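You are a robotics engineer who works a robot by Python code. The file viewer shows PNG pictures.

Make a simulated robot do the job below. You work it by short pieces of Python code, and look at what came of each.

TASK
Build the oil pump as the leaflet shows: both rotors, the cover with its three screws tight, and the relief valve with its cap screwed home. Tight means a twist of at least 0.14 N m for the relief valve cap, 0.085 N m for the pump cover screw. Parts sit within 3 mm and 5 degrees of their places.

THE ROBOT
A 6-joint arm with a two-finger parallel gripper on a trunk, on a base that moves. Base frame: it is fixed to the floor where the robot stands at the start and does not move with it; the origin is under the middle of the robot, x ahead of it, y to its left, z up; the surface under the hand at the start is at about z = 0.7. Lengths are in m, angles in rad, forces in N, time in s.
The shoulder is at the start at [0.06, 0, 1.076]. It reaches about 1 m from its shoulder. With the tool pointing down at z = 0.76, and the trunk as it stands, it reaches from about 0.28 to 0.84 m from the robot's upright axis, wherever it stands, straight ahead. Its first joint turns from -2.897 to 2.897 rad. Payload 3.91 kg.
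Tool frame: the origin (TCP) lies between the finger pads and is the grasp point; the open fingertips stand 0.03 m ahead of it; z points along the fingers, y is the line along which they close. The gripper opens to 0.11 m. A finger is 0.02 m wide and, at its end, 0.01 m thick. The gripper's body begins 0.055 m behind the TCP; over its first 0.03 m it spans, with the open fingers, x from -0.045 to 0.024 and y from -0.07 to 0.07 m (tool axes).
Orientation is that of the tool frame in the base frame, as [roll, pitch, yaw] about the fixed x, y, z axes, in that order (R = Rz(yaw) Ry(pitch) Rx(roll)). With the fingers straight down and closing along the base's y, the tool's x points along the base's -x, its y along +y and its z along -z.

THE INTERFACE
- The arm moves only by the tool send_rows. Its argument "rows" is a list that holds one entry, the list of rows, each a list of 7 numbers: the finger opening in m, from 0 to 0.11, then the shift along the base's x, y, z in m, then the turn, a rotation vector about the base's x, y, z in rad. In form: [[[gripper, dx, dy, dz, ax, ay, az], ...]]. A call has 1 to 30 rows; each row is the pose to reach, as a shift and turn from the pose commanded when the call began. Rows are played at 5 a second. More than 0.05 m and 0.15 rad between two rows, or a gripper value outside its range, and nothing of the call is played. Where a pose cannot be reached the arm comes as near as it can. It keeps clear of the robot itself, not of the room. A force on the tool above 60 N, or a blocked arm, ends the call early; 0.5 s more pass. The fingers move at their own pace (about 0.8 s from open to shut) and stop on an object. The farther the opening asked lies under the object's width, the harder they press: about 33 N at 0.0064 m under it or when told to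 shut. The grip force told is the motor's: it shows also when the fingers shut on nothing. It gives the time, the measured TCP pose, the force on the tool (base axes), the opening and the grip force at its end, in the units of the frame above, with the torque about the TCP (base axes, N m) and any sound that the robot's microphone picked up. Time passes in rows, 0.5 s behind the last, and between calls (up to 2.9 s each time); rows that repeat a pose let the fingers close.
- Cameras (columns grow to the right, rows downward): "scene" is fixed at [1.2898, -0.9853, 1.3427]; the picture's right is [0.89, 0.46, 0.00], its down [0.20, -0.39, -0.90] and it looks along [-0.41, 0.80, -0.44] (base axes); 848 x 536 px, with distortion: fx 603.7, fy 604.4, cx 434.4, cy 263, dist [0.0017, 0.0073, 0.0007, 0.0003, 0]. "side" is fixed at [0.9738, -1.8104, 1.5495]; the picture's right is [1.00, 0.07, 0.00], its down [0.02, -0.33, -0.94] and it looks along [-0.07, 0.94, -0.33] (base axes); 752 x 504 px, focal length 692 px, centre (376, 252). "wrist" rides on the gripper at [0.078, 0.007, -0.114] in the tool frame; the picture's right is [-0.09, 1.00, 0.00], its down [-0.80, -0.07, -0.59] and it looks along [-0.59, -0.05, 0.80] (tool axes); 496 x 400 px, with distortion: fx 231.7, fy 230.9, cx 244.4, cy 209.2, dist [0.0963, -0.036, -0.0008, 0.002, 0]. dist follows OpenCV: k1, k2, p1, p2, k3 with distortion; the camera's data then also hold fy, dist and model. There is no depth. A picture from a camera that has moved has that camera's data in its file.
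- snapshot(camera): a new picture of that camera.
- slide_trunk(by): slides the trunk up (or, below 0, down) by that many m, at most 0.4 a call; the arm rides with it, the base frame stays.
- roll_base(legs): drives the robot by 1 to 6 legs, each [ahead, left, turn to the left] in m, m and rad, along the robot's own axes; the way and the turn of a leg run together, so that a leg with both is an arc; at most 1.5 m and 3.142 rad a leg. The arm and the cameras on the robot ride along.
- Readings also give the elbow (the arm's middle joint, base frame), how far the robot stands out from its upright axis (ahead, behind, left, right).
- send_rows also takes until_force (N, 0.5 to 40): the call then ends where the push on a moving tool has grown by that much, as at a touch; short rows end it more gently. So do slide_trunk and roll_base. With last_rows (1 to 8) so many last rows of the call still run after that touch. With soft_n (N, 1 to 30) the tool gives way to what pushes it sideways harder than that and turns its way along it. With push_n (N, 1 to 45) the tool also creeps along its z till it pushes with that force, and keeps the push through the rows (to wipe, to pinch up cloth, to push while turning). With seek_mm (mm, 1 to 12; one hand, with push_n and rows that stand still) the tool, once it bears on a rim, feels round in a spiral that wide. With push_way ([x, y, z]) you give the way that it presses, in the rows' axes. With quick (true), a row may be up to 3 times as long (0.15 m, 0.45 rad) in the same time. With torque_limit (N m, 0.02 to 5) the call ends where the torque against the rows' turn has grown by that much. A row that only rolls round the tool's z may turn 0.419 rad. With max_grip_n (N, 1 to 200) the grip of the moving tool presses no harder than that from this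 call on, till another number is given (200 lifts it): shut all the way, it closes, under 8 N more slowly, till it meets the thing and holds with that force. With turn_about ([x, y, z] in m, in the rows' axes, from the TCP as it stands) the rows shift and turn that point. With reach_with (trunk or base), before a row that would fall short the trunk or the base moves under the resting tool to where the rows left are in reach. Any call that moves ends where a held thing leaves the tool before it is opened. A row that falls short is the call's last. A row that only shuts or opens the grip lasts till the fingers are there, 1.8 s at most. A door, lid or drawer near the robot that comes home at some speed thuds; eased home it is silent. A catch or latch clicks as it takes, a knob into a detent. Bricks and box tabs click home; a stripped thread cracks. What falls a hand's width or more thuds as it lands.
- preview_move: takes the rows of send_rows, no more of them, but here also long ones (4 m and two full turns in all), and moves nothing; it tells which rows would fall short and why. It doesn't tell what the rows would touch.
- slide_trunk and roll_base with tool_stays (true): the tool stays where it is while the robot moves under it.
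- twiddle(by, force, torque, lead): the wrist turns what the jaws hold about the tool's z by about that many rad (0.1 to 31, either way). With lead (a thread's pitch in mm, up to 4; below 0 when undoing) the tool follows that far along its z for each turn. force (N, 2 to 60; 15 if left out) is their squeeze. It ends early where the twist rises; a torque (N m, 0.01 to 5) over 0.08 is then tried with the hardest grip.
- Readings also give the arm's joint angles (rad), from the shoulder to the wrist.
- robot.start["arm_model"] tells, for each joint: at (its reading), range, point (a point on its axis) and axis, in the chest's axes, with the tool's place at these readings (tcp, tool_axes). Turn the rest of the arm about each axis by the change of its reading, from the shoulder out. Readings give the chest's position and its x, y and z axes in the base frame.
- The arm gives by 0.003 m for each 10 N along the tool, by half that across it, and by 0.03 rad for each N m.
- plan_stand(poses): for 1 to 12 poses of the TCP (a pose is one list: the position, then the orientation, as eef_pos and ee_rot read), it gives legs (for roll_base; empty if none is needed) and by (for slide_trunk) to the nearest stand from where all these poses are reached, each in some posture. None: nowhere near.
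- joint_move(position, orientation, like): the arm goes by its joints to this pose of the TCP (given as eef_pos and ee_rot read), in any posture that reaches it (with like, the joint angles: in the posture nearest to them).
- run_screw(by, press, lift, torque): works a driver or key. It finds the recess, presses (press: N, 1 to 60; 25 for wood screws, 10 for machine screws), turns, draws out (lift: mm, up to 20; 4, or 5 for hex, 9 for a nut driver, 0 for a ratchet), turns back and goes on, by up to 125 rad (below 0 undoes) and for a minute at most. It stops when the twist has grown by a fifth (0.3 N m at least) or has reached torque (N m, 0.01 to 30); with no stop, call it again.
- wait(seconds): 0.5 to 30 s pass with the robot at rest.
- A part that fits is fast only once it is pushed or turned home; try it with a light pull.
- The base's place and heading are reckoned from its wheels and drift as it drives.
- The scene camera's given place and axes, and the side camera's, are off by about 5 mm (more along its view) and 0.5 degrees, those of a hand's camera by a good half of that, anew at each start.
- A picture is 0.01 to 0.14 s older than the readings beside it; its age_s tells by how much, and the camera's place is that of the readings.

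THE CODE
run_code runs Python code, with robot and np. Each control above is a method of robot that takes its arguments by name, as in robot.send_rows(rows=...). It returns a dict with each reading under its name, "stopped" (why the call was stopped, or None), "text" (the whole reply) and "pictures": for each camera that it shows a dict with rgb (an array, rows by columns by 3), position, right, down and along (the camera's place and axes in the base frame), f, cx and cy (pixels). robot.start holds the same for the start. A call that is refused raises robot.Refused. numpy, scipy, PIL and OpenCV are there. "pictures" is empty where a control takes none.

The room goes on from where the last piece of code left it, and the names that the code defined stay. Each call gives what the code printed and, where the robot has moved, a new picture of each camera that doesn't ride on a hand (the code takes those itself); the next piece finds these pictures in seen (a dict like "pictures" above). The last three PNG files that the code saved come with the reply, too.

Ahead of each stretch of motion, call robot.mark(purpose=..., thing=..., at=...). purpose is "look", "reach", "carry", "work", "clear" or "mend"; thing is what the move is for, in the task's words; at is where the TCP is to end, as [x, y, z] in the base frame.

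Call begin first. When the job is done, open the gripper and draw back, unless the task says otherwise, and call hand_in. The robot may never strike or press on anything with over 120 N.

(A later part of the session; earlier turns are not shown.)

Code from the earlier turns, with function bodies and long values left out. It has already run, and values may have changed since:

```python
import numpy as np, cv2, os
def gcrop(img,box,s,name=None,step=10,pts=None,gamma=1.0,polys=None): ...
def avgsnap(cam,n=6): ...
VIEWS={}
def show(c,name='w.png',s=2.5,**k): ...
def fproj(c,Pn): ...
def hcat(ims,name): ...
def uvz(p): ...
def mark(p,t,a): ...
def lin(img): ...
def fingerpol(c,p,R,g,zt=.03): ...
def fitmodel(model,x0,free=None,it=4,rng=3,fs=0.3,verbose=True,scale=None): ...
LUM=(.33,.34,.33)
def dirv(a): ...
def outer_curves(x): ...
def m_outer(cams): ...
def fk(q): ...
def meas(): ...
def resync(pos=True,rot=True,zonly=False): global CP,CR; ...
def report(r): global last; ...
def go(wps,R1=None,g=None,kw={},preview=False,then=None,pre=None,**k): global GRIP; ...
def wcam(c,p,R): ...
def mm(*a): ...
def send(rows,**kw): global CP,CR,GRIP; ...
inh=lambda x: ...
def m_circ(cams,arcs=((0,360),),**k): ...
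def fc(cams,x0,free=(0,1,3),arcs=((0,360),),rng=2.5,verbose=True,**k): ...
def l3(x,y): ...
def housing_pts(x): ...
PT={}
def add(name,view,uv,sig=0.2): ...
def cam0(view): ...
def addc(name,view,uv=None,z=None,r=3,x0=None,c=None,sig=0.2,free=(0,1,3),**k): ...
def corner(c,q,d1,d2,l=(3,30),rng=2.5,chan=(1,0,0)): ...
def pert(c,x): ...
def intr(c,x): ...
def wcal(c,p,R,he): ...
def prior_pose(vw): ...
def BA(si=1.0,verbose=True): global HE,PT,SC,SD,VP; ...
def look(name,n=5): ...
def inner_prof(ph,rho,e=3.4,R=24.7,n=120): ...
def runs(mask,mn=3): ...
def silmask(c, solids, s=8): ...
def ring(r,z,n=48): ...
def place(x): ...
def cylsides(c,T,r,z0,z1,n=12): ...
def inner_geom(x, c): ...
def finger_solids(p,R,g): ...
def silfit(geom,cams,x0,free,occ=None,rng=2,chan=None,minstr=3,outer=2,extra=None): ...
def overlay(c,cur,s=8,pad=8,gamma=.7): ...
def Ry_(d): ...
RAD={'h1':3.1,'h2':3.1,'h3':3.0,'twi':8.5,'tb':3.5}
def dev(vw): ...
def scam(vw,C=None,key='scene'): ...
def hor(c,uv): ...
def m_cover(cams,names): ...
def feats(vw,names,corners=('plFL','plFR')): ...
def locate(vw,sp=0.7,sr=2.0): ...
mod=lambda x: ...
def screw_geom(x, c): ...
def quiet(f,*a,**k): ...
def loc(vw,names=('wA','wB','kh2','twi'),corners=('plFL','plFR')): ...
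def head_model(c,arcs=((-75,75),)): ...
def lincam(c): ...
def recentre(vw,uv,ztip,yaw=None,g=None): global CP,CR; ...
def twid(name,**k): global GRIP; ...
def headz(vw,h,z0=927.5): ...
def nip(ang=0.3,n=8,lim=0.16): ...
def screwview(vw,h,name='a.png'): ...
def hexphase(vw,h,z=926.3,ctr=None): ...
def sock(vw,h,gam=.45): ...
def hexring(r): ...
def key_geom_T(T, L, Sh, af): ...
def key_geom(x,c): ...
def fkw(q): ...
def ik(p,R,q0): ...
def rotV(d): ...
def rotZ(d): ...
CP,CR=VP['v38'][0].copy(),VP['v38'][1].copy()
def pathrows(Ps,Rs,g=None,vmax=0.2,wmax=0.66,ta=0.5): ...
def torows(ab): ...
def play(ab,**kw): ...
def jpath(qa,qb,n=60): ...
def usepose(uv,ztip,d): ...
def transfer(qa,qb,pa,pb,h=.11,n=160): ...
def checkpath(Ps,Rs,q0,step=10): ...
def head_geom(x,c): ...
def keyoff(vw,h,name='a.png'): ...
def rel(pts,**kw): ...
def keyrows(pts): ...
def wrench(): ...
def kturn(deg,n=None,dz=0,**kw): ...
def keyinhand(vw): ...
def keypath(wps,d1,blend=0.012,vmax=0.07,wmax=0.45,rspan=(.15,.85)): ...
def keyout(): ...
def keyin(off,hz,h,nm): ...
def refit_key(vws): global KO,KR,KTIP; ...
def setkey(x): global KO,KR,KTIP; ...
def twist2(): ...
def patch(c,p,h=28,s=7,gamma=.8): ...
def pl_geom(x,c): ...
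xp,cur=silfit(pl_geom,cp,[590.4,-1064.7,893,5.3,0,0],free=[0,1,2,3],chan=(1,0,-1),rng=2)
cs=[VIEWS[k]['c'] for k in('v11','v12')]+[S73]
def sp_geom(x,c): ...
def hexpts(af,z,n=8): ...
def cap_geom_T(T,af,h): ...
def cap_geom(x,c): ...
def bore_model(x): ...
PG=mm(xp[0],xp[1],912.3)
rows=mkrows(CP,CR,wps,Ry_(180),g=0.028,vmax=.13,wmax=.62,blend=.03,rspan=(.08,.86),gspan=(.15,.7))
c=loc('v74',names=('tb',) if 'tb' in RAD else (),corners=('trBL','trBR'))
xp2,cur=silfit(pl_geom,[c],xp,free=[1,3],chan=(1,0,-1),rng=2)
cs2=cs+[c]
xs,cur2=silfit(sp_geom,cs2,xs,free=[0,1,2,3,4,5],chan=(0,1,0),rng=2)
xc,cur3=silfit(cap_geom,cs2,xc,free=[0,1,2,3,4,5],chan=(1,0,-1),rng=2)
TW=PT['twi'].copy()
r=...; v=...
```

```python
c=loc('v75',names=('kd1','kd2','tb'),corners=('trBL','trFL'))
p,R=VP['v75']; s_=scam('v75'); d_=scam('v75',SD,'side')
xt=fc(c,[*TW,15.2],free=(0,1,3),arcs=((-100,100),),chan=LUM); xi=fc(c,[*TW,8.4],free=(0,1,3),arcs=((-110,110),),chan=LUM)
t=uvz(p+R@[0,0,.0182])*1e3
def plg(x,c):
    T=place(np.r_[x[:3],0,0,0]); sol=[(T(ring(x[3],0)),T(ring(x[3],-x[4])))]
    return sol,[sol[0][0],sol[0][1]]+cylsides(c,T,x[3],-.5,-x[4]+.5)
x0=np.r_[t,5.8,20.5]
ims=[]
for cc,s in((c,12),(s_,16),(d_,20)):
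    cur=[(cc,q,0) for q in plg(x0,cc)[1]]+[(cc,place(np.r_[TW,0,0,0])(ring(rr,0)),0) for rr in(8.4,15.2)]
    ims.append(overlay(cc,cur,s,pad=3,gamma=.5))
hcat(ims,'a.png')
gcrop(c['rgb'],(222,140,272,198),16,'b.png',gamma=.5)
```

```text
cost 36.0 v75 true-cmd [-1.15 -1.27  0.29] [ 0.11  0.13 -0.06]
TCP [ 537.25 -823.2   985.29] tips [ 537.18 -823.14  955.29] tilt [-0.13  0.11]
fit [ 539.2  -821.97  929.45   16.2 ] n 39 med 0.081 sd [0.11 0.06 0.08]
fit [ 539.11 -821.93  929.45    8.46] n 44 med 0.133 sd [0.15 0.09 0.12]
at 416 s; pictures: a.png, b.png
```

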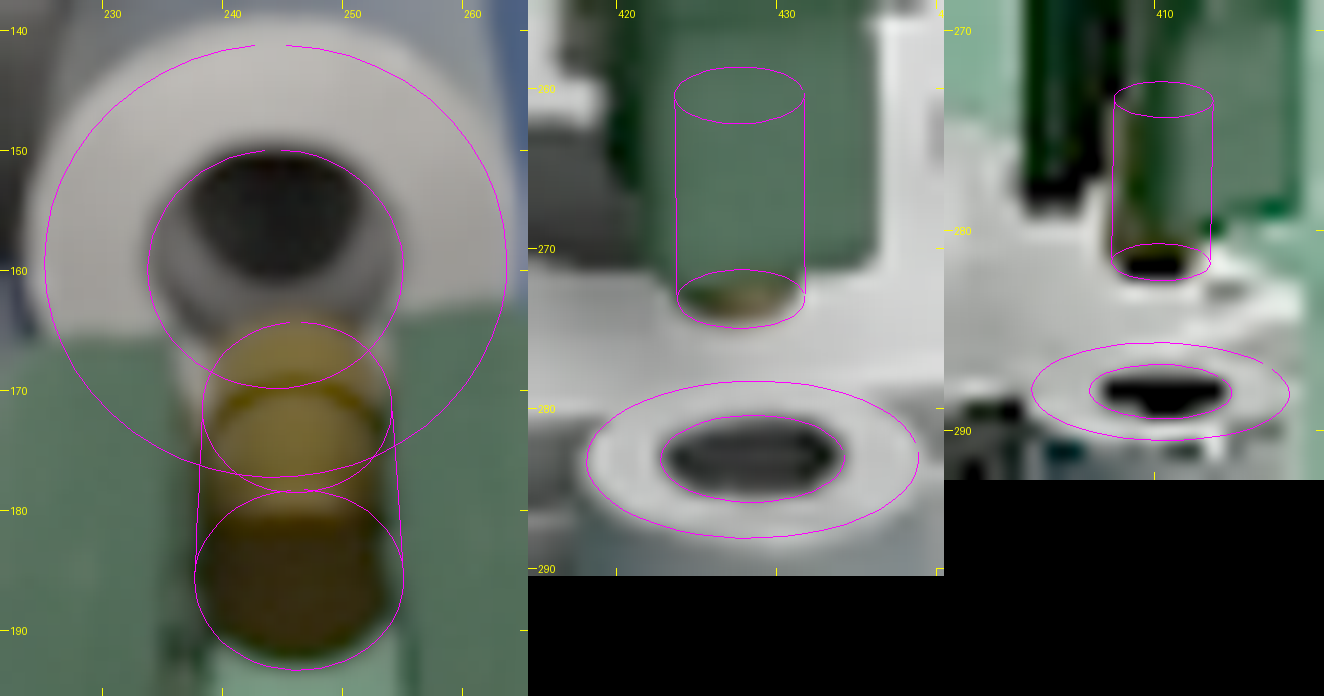

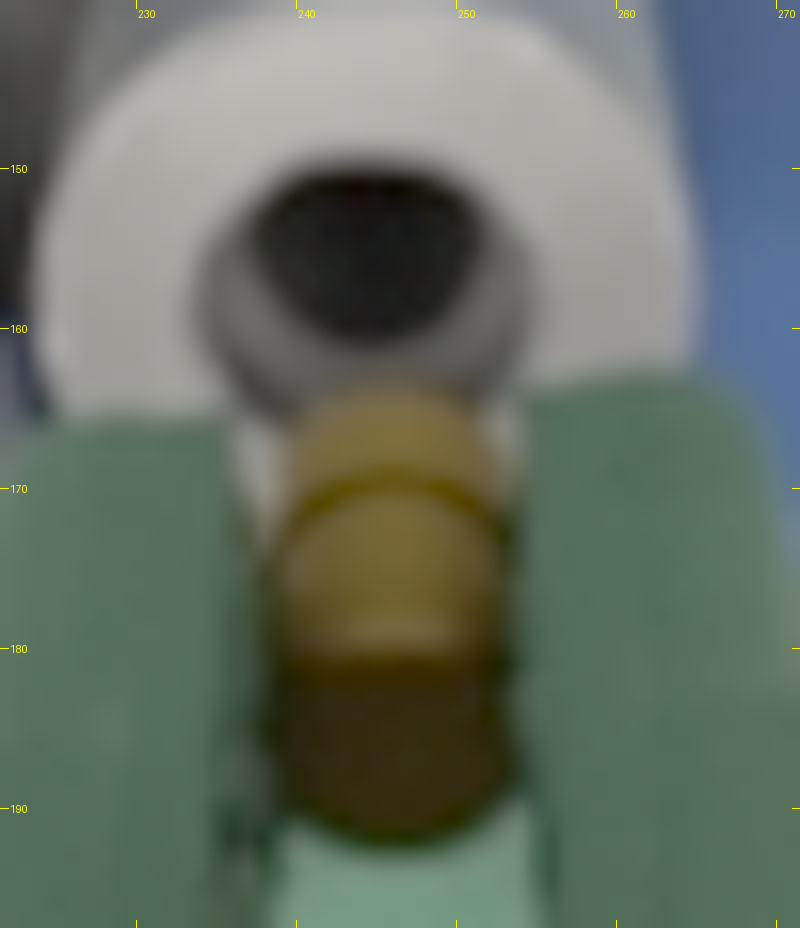

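```python
r=go([CP+mm(1.3,1.1,-10),CP+mm(1.3,1.1,-23.3)],vmax=.03,blend=.005,kw=dict(until_force=4))
v=look('v76')
def tower_rel(vw,names=('kd1','kd2'),corners=()):
    c=loc(vw,names=names,corners=corners)
    xt=fc(c,[*TW,16.1],free=(0,1,3),arcs=((-48,48),),chan=LUM)
    return c
c=tower_rel('v76',corners=('trFL',))
p,R=VP['v76']; s_=scam('v76'); d_=scam('v76',SD,'side')
def fingers(p,R,g,cc):
    return [(cc,np.array([p+R@[x,sg*y,z] for x,y,z in((-.01,g/2+.01,.01),(-.01,g/2+.01,.03),(.01,g/2+.01,.03),(.01,g/2+.01,.01))]),0) for sg in(1,-1)]
x0=np.r_[uvz(p+R@[0,0,.0182])*1e3,5.8,21.5]
ims=[]
for cc,s in((c,11),(s_,16)):
    cur=[(cc,q,0) for q in plg(x0,cc)[1]]+[(cc,place(np.r_[TW,0,0,0])(ring(rr,0)),0) for rr in(8.4,16)]+fingers(p,R,.0115,cc)
    ims.append(overlay(cc,cur,s,pad=3,gamma=.5))
hcat(ims,'a.png')
```

```text
t 417.9 uvz [ 539.6 -820.4  962.9] meas-cmd [-0.1  0.5  1.2] yaw -179.96 tilt [-0.17  0.05] F [ 0.  -0.8 -1. ] T [ 0.009 -0.02   0.02 ] g 0.0105 32.8 q [0.298, 0.555, 0.0, 1.848, -0.002, 0.74, 2.834] | stop: None ["joints allow a turn about the tool's z of: [0.175, -5.76]"]
cost 4.5 v76 true-cmd [-1.34  0.34  0.29] [0.11 0.1  0.02]
TCP [ 538.36 -820.5   961.99] tips [ 538.31 -820.44  931.99] tilt [-0.1   0.11]
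fit [ 535.67 -820.5   929.45   18.01] n 18 med 0.194 sd [0.81 0.16 0.69]
at 418 s; pictures: scene, side, a.png
```

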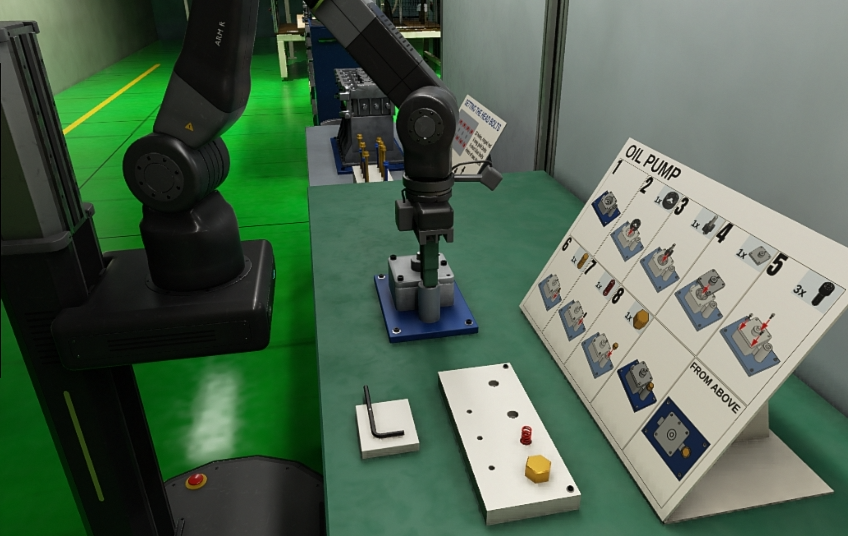

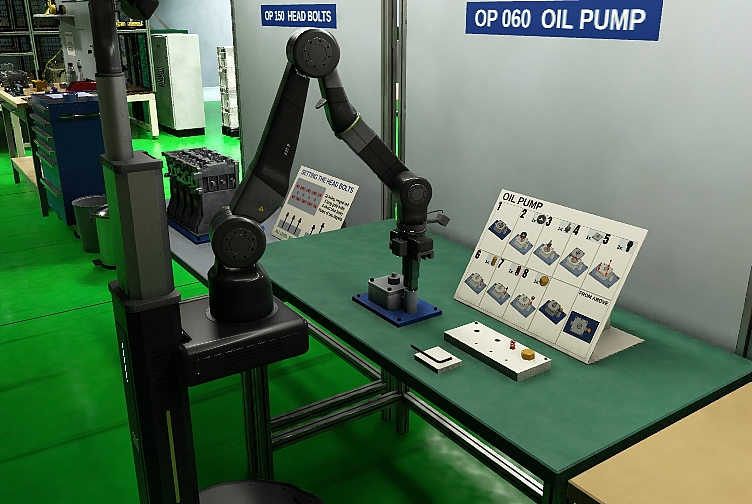

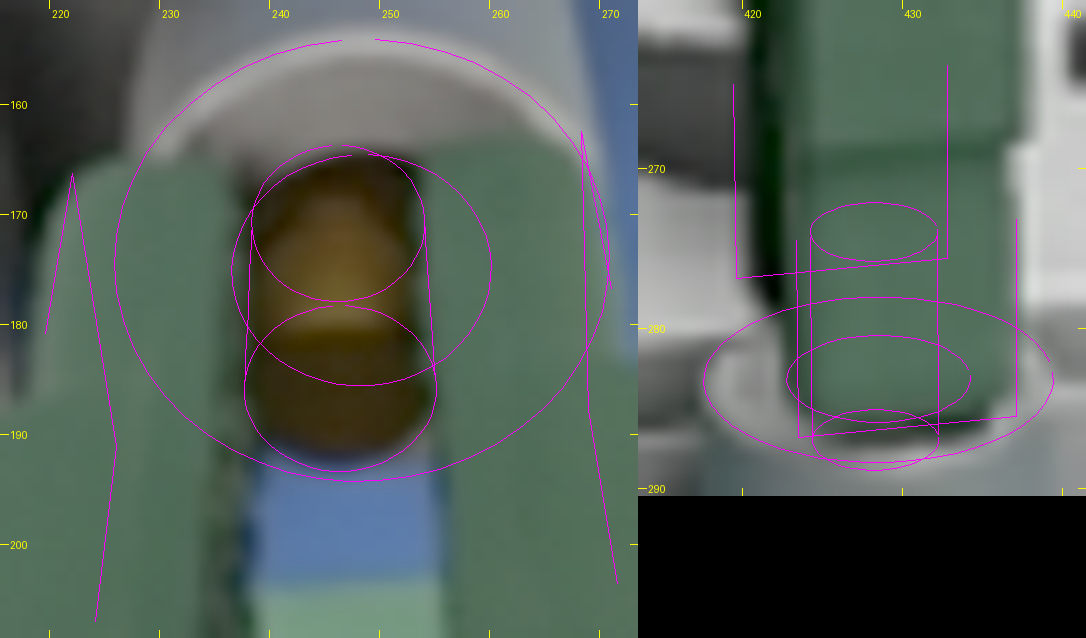

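```python
r=send([[0.0,*map(float,mm(0,dv,dz)),0,0,0] for dv,dz in((-.7,-.5),(-1.1,-1.3),(-1.1,-2))],until_force=4)
v=look('v77'); c=loc('v77',names=('kd1','kd2'),corners=('trFL',))
```

```text
t 418.8 uvz [ 540.9 -821.1  959.8] meas-cmd [1.2 0.8 0.1] yaw -180.0 tilt [-0.08  0.06] F [ 1.1 -0.5  2.7] T [ 0.037 -0.017 -0.02 ] g 0.0105 32.9 q [0.3, 0.56, 0.0, 1.847, 0.0, 0.735, 2.833] | stop: None ["joints allow a turn about the tool's z of: [0.175, -5.76]"]
cost 7.2 v77 true-cmd [-0.55  0.41  0.36] [0.15 0.01 0.01]
TCP [ 539.15 -821.53  960.06] tips [ 539.15 -821.45  930.06] tilt [-0.01  0.15]
at 419 s; pictures: scene, side
```

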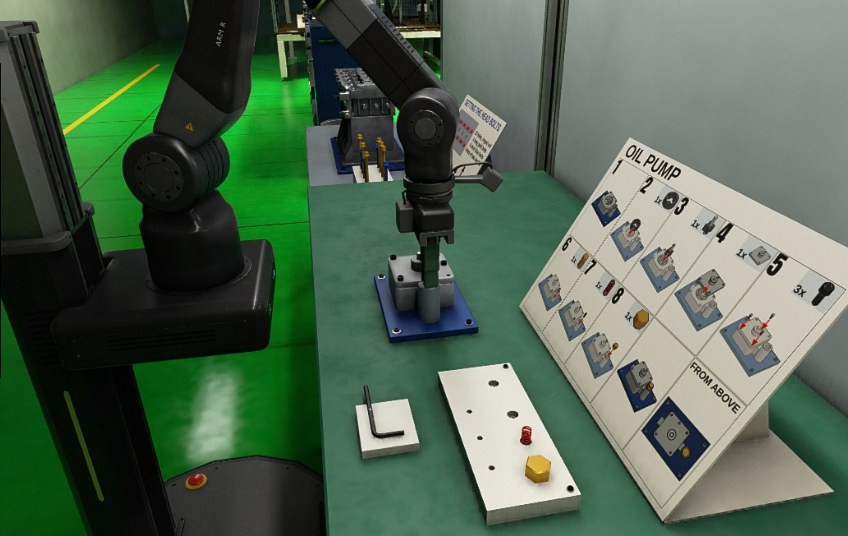

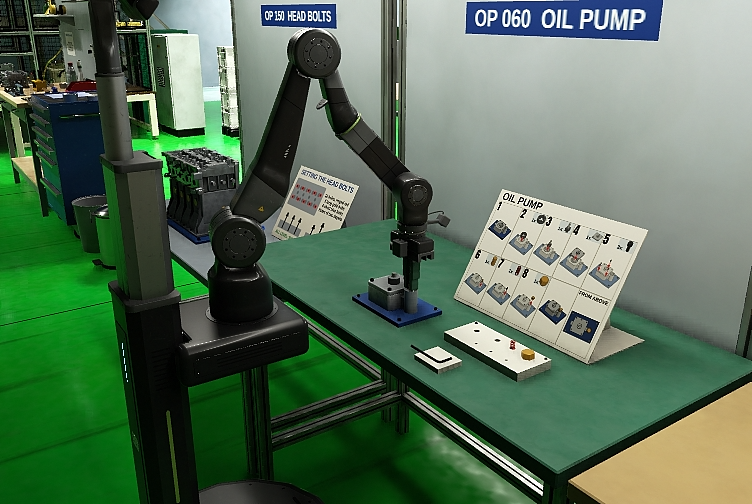

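```python
mark('clear','relief valve plunger',CP)
r=send([[0.016,0,0,0,0,0,0]]); v=look('v78')
hcat([gcrop(VIEWS[k]['w']['rgb'],(216,145,276,205),11,gamma=.5) for k in('v77','v78')],'a.png')
```

```text
t 419.6 uvz [ 540.5 -821.3  959.8] meas-cmd [0.8 0.6 0.1] yaw -179.96 tilt [-0.1   0.07] F [-0.2  0.   1.8] T [ 0.002 -0.014 -0.01 ] g 0.0157 0.0 q [0.3, 0.56, 0.0, 1.847, 0.0, 0.735, 2.831] | stop: None ['mean force: [-0.32, 0.8, 2.11]', "joints allow a turn about the tool's z of: [0.175, -5.76]"]
at 420 s; pictures: scene, side, a.png
```

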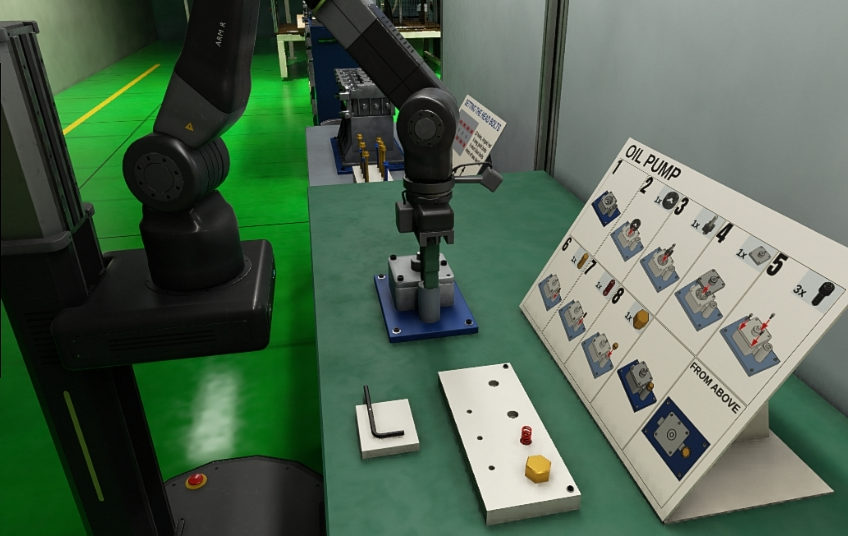

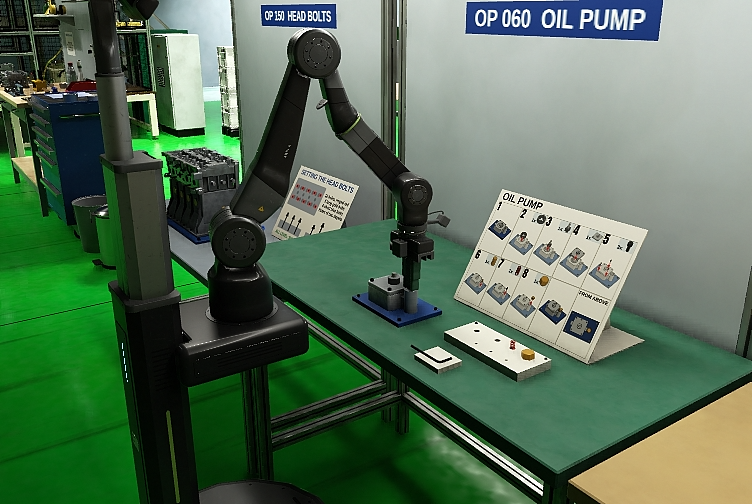

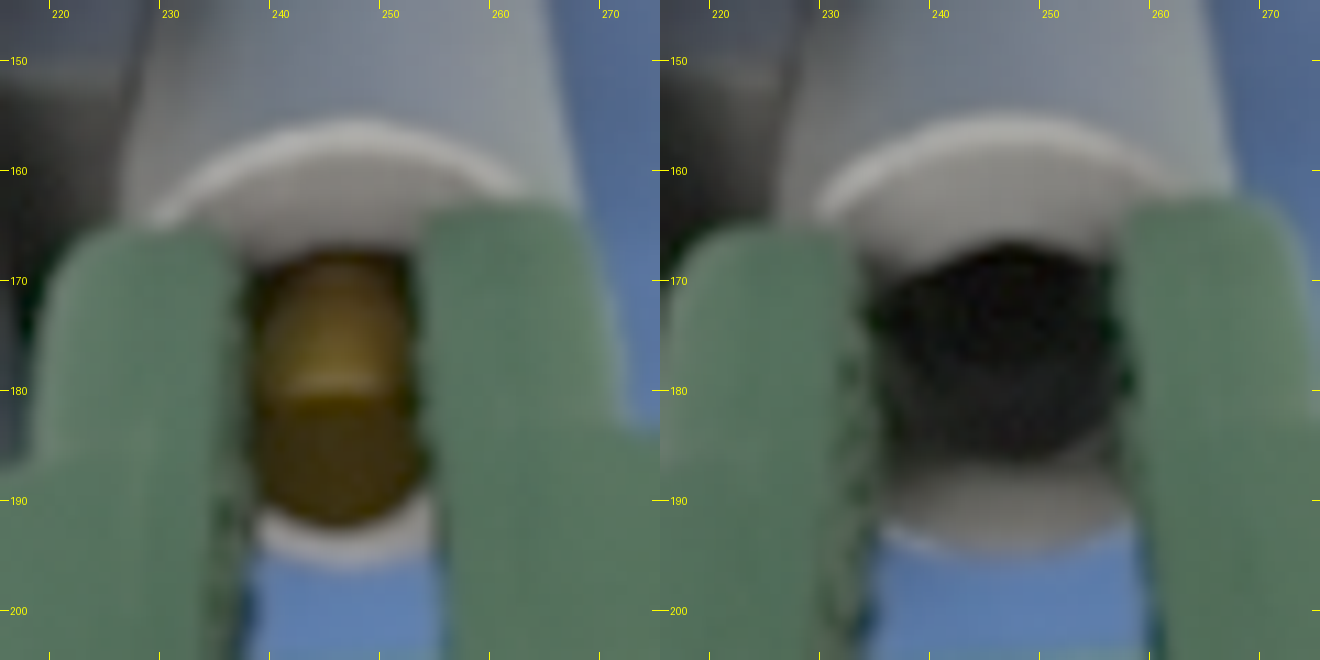

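```python
SG=mm(xs[0],xs[1],916.6)
mark('reach','relief valve spring',SG)
wps=[CP+mm(0,0,22),mm(560,-920,985),mm(xs[0],xs[1],965),SG]
kw=dict(R1=Ry_(-90),g=0.026,vmax=.17,wmax=.68,blend=.03,rspan=(.03,.9),gspan=(.1,.7))
go(wps,preview=True,**kw)
r=go(wps,**kw)
v=look('v79'); show(v['w'],'a.png',gamma=.8)
c=loc('v79',names=('tb',),corners=('trBL','trFL'))
```

```text
17 every row is in reach
t 423.3 uvz [  591.6 -1109.3   916.4] meas-cmd [ 1.   0.4 -0.2] yaw -89.83 tilt [-0.13  0.16] F [-0.1 -0.4  0.7] T [ 0.036 -0.003  0.03 ] g 0.0254 0.1 q [0.745, 0.993, 0.0, 1.122, 0.002, 1.028, 0.812] | stop: None ["joints allow a turn about the tool's z of: [2.094, -3.665]"]
cost 53.8 v79 true-cmd [ 0.64  0.01 -0.38] [0.07 0.07 0.09]
TCP [  591.23 -1109.65   916.22] tips [  591.19 -1109.61   886.22] tilt [-0.07  0.07]
at 423 s; pictures: scene, side, a.png
```

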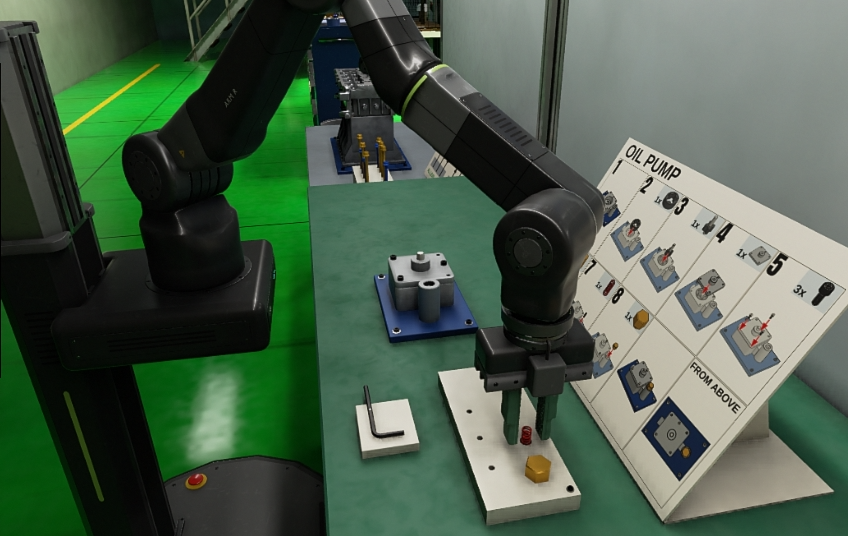

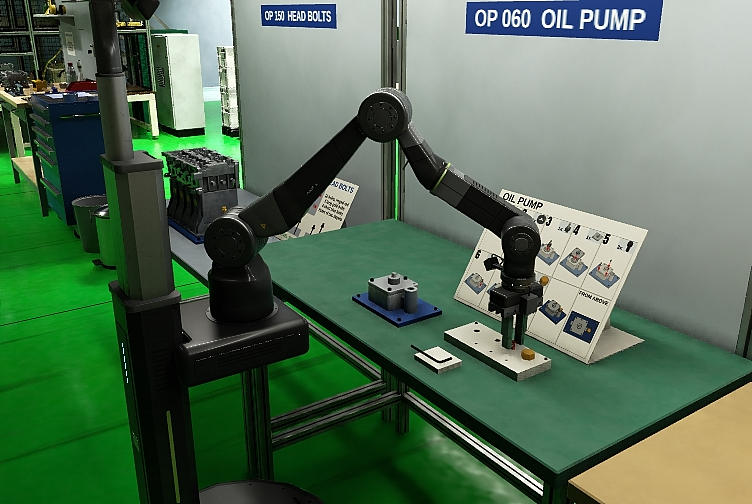

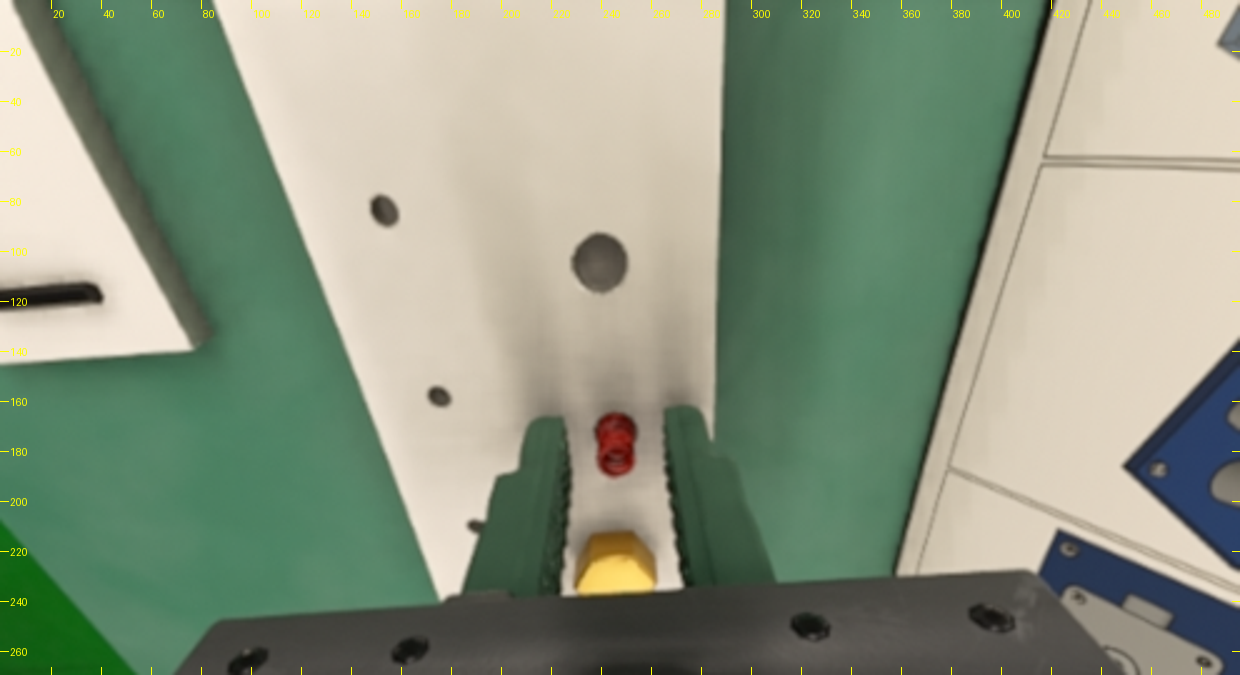

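```python
xs2,cur=silfit(sp_geom,[v['w']],xs,free=[0,1],chan=(0,1,0),rng=2); print('spring minus cmd TCP',xs2[:2]-uvz(CP)[:2]*1e3)
r=send([[0.0,0,0,0,0,0,0]],max_grip_n=15)
if 0.006<r['grip_width']<0.0125:
    mark('carry','relief valve spring',mm(TW[0],TW[1],961))
    wps=[CP+mm(0,0,55),mm(565,-950,998),mm(TW[0],TW[1],996),mm(TW[0],TW[1],984)]
    r=go(wps,R1=Ry_(0),vmax=.17,wmax=.68,blend=.03,rspan=(.07,.95))
    v=look('v80'); show(v['w'],'a.png',gamma=.8)
    hcat([gcrop(v['s']['rgb'],(400,240,460,300),11,gamma=.7),gcrop(v['d']['rgb'],(388,255,432,299),15,gamma=.7)],'b.png')
```

```text
fit [  590.22 -1109.29   895.96     5.1      0.01     0.81] n 54 med 0.063 sd [0.04 0.07]
spring minus cmd TCP [-0.3707  0.3733]
t 424.7 uvz [  592.5 -1109.    916.4] meas-cmd [ 1.9  0.6 -0.2] yaw -89.87 tilt [-0.12  0.02] F [-0.1 -0.6 -0.3] T [-0.017  0.027 -0.03 ] g 0.0099 14.1 q [0.745, 0.991, 0.0, 1.126, 0.0, 1.023, 0.815] | stop: None ['mean force: [0.02, 0.19, 0.06]', "joints allow a turn about the tool's z of: [2.094, -3.665]"]
t 429.1 uvz [ 538.9 -822.2  983.6] meas-cmd [ 0.5 -0.2 -0.4] yaw 0.44 tilt [0.08 0.01] F [-0.1  0.3 -0.5] T [-0.006 -0.008 -0.02 ] g 0.0099 14.0 q [0.304, 0.51, 0.0, 1.833, 0.0, 0.798, -0.319] | stop: None ["joints allow a turn about the tool's z of: [3.316, -2.618]"]
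at 429 s; pictures: scene, side, a.png, b.png
```

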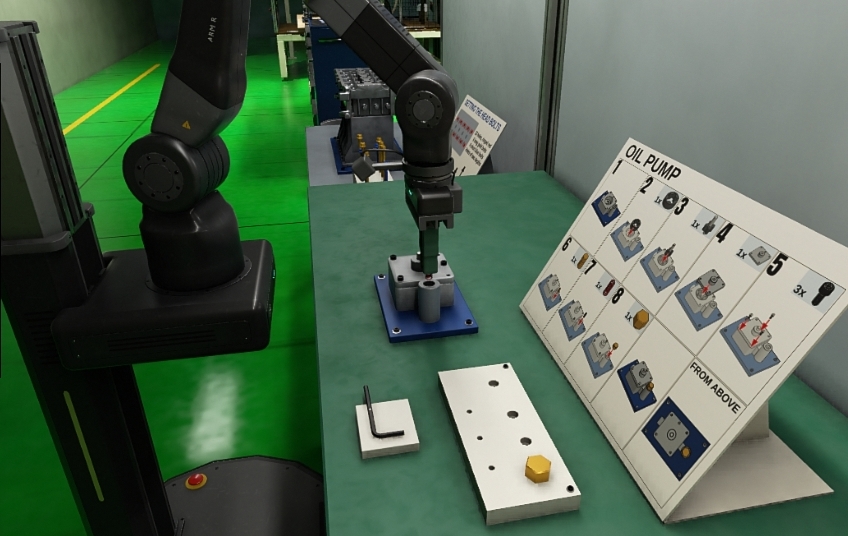

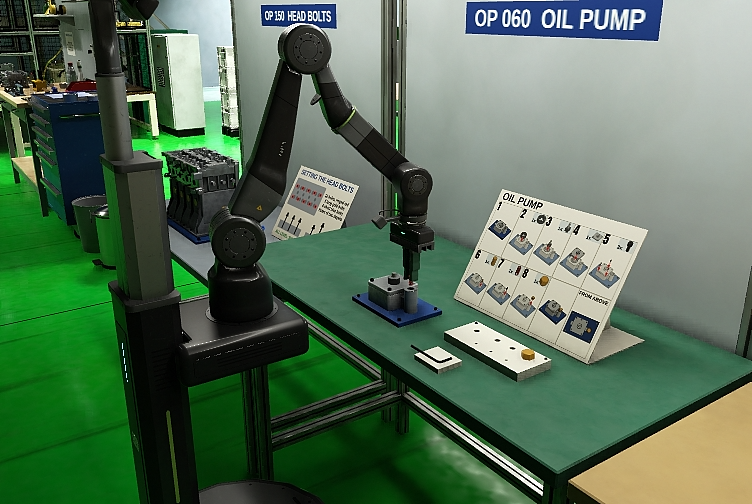

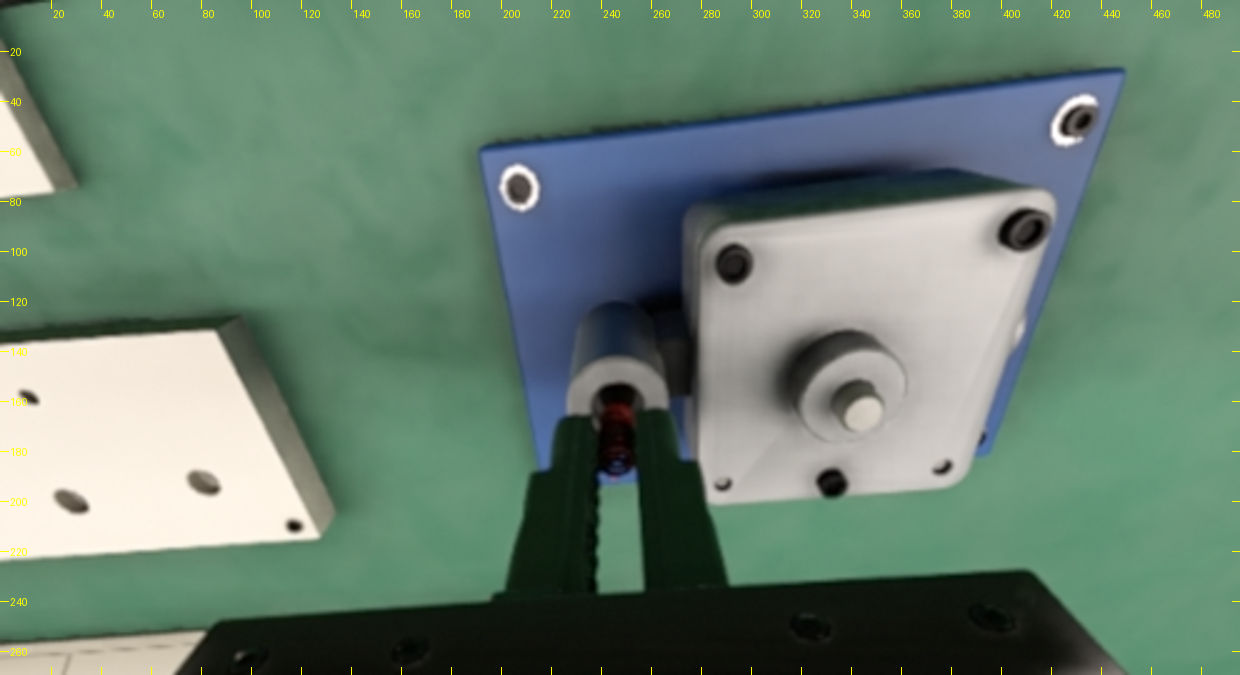

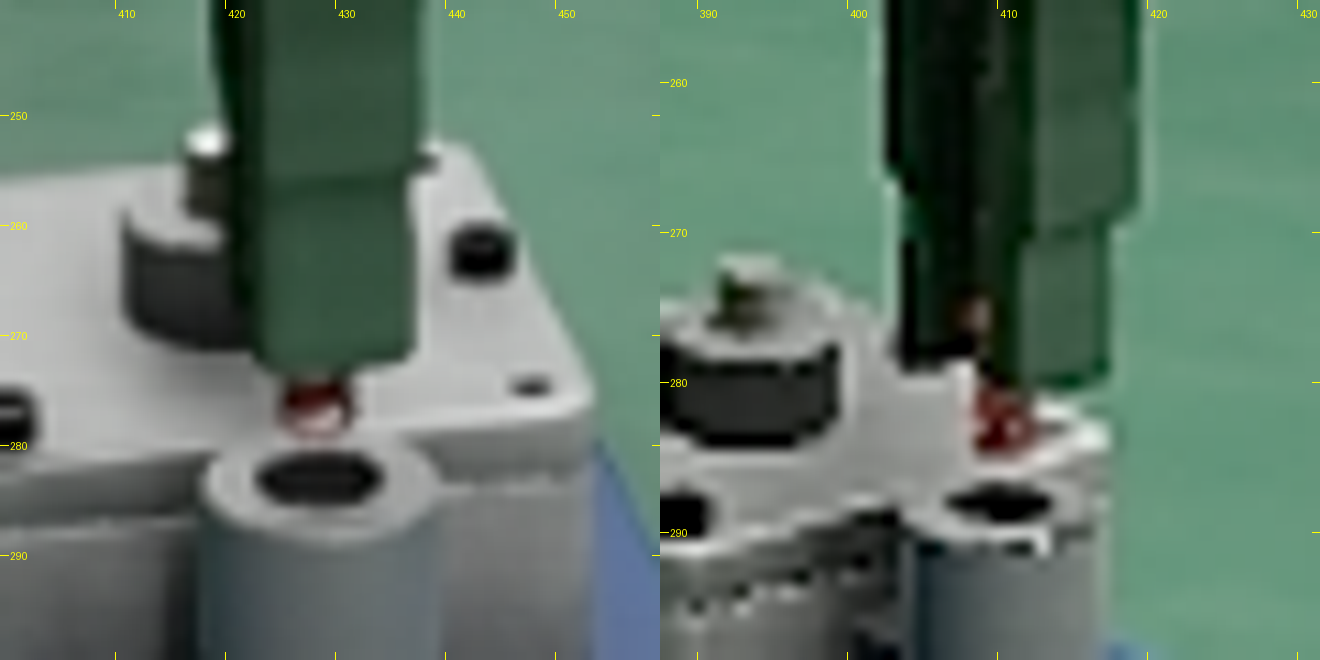

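```python
c=loc('v80',names=('wA','wB','kd1','kd2'),corners=('plFL','plFR','trFL'))
p,R=VP['v80']; s_=scam('v80'); d_=scam('v80',SD,'side')
xt=fc(c,[*TW,16],free=(0,1,3),arcs=((95,265),),chan=LUM)
t=uvz(p+R@[0,0,.0203])*1e3
def spg(x,c):
    T=place(np.r_[x[:3],0,0,0]); sol=[(T(ring(x[3],0)),T(ring(x[3],-x[4])))]
    return sol,[sol[0][1]]+cylsides(c,T,x[3],-18.5,-x[4]+.5)
x1,cur=silfit(spg,[s_,d_],np.r_[t,5.1,25],free=[0,3,4],chan=(0,1,0),rng=1.5)
ims=[]
for cc,s in((c,12),(s_,16),(d_,20)):
    cur=[(cc,q,0) for q in plg(x1,cc)[1]]+[(cc,place(np.r_[TW,0,0,0])(ring(rr,0)),0) for rr in(8.4,16)]
    ims.append(overlay(cc,cur,s,pad=3,gamma=.45))
hcat(ims,'a.png')
```

```text
cost 12.4 v80 true-cmd [ 0.24 -0.46 -0.9 ] [-0.03 -0.07  0.4 ]
TCP [ 538.64 -822.4   983.1 ] tips [ 538.68 -822.42  953.1 ] tilt [ 0.07 -0.03]
fit [ 538.35 -821.97  929.45   16.08] n 34 med 0.121 sd [0.18 0.08 0.13]
fit [ 538.27 -822.41  962.8     4.85   26.93] n 86 med 0.29 sd [0.13 0.12 0.26]
at 429 s; pictures: a.png
```

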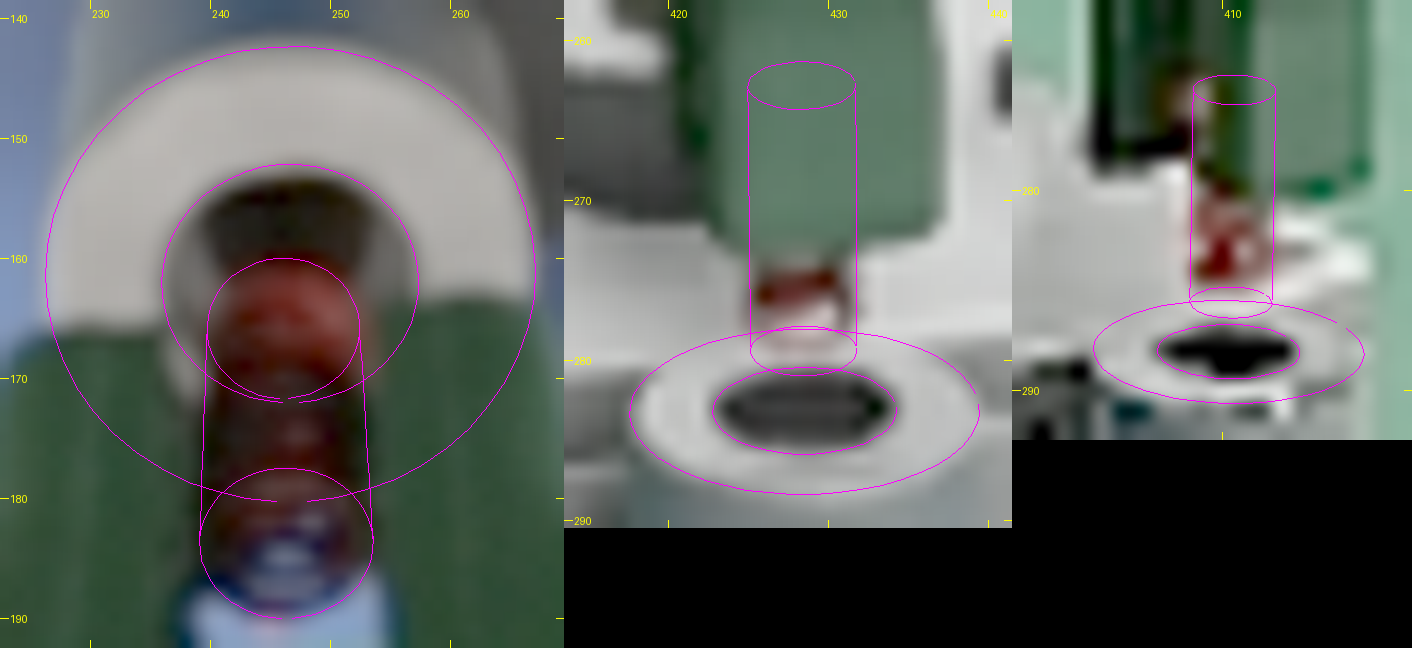

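```python
r=go([CP+mm(0,0,-21.8)],vmax=.03,kw=dict(until_force=3))
v=look('v81'); c=loc('v81',names=('wA','wB'),corners=('plFL','plFR','trFL'))
hcat([gcrop(VIEWS[k]['w']['rgb'],(216,145,276,205),11,gamma=.4) for k in('v80','v81')],'a.png')
```

```text
t 430.9 uvz [ 538.8 -821.2  961. ] meas-cmd [ 0.4  0.7 -1.2] yaw 0.39 tilt [-0.01 -0.  ] F [ 0.2 -0.   0.5] T [-0.005  0.042  0.   ] g 0.0099 13.7 q [0.304, 0.557, 0.0, 1.848, 0.0, 0.735, -0.318] | stop: None ["joints allow a turn about the tool's z of: [3.316, -2.618]"]
cost 4.4 v81 true-cmd [ 0.34  0.06 -1.01] [-0.08 -0.02  0.38]
TCP [ 538.74 -821.88  961.19] tips [ 538.75 -821.92  931.19] tilt [ 0.02 -0.08]
at 431 s; pictures: scene, side, a.png
```

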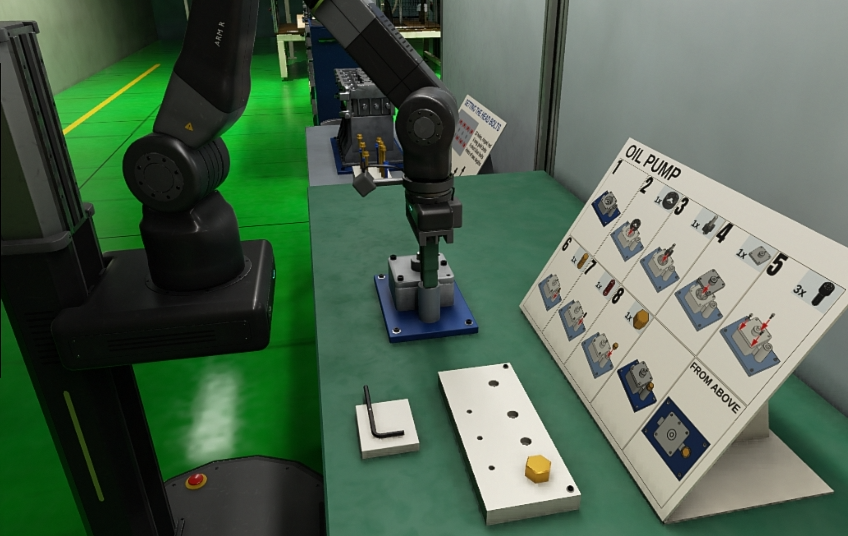

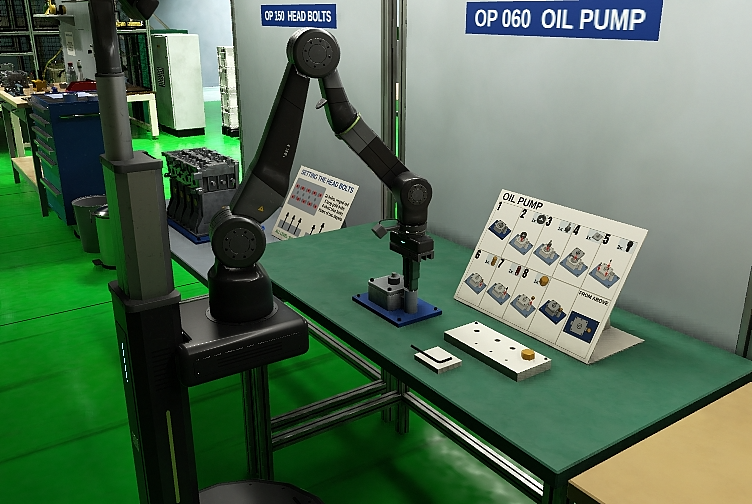

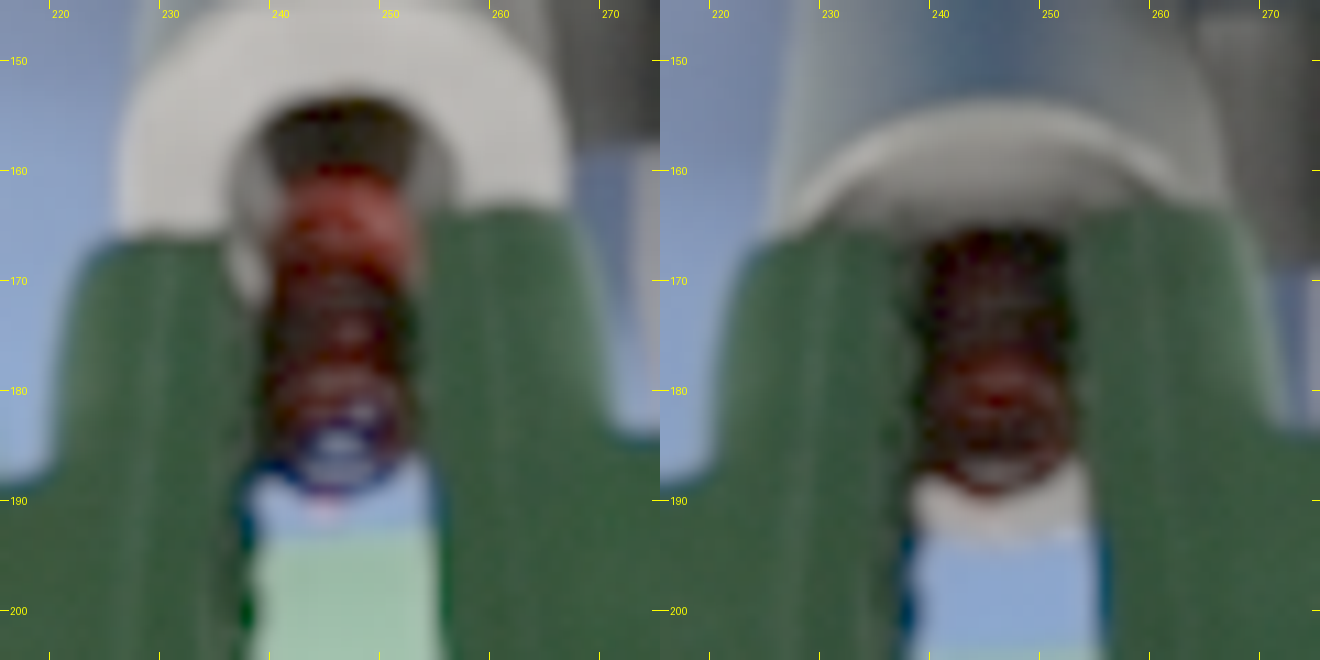

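```python
mark('clear','relief valve spring',CP)
r=send([[0.016,0,0,0,0,0,0]],max_grip_n=200); v=look('v82')
hcat([gcrop(VIEWS[k]['w']['rgb'],(216,145,276,205),11,gamma=.4) for k in('v81','v82')],'a.png')
```

```text
t 431.5 uvz [ 538.7 -821.5  961.5] meas-cmd [ 0.3  0.5 -0.7] yaw 0.39 tilt [-0.03  0.01] F [ 0.3  0.1 -0.4] T [ 0.011 -0.034 -0.01 ] g 0.0159 0.1 q [0.304, 0.555, 0.0, 1.848, 0.0, 0.738, -0.319] | stop: None ['mean force: [-0.03, -0.03, -0.04]', "joints allow a turn about the tool's z of: [3.316, -2.618]"]
at 432 s; pictures: scene, side, a.png
```

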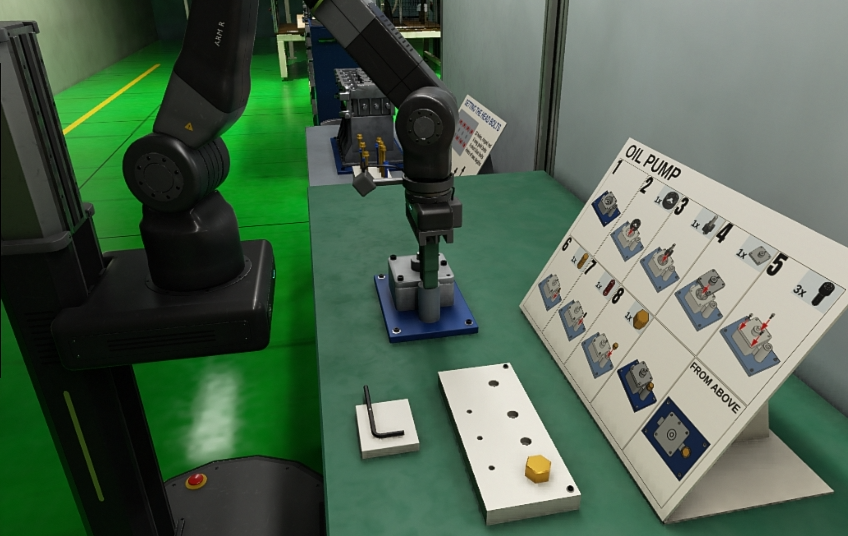

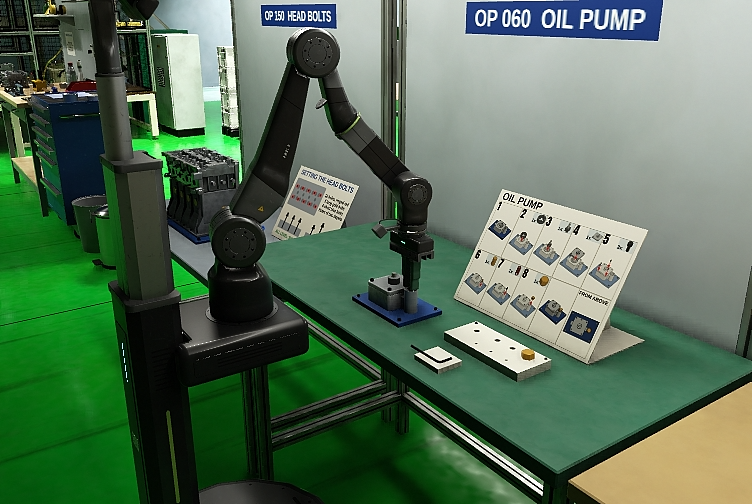

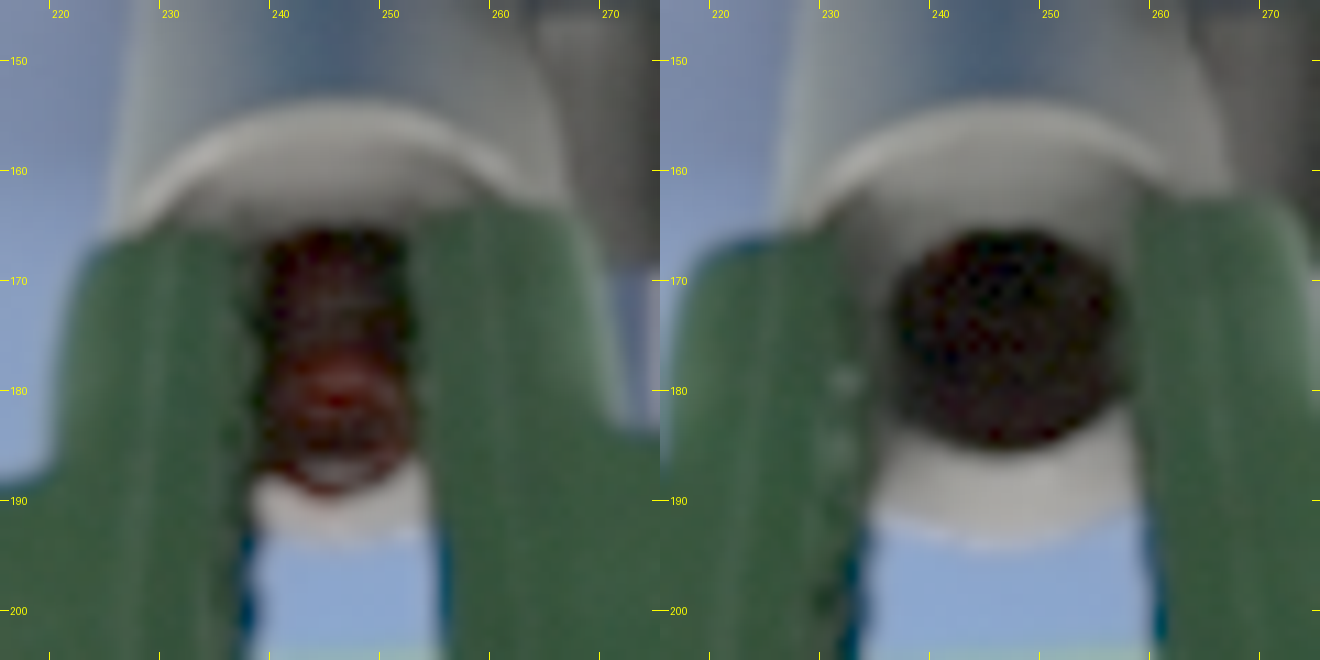

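```python
w_=avgsnap('wrist',40)
a=np.clip(np.asarray(w_['rgb'],float)*14,0,255)
c=VIEWS['v81']['c']
pol=[fproj(c,place(np.r_[TW[:2],z,0,0,0])(ring(5.1,0))) for z in(919.5,)]
hcat([gcrop(a,(228,152,268,192),15,gamma=.7),gcrop(a,(228,152,268,192),15,gamma=.7,polys=pol)],'a.png'); print(w_['rgb'].dtype)
```

```text
float32
at 432 s; pictures: a.png
```

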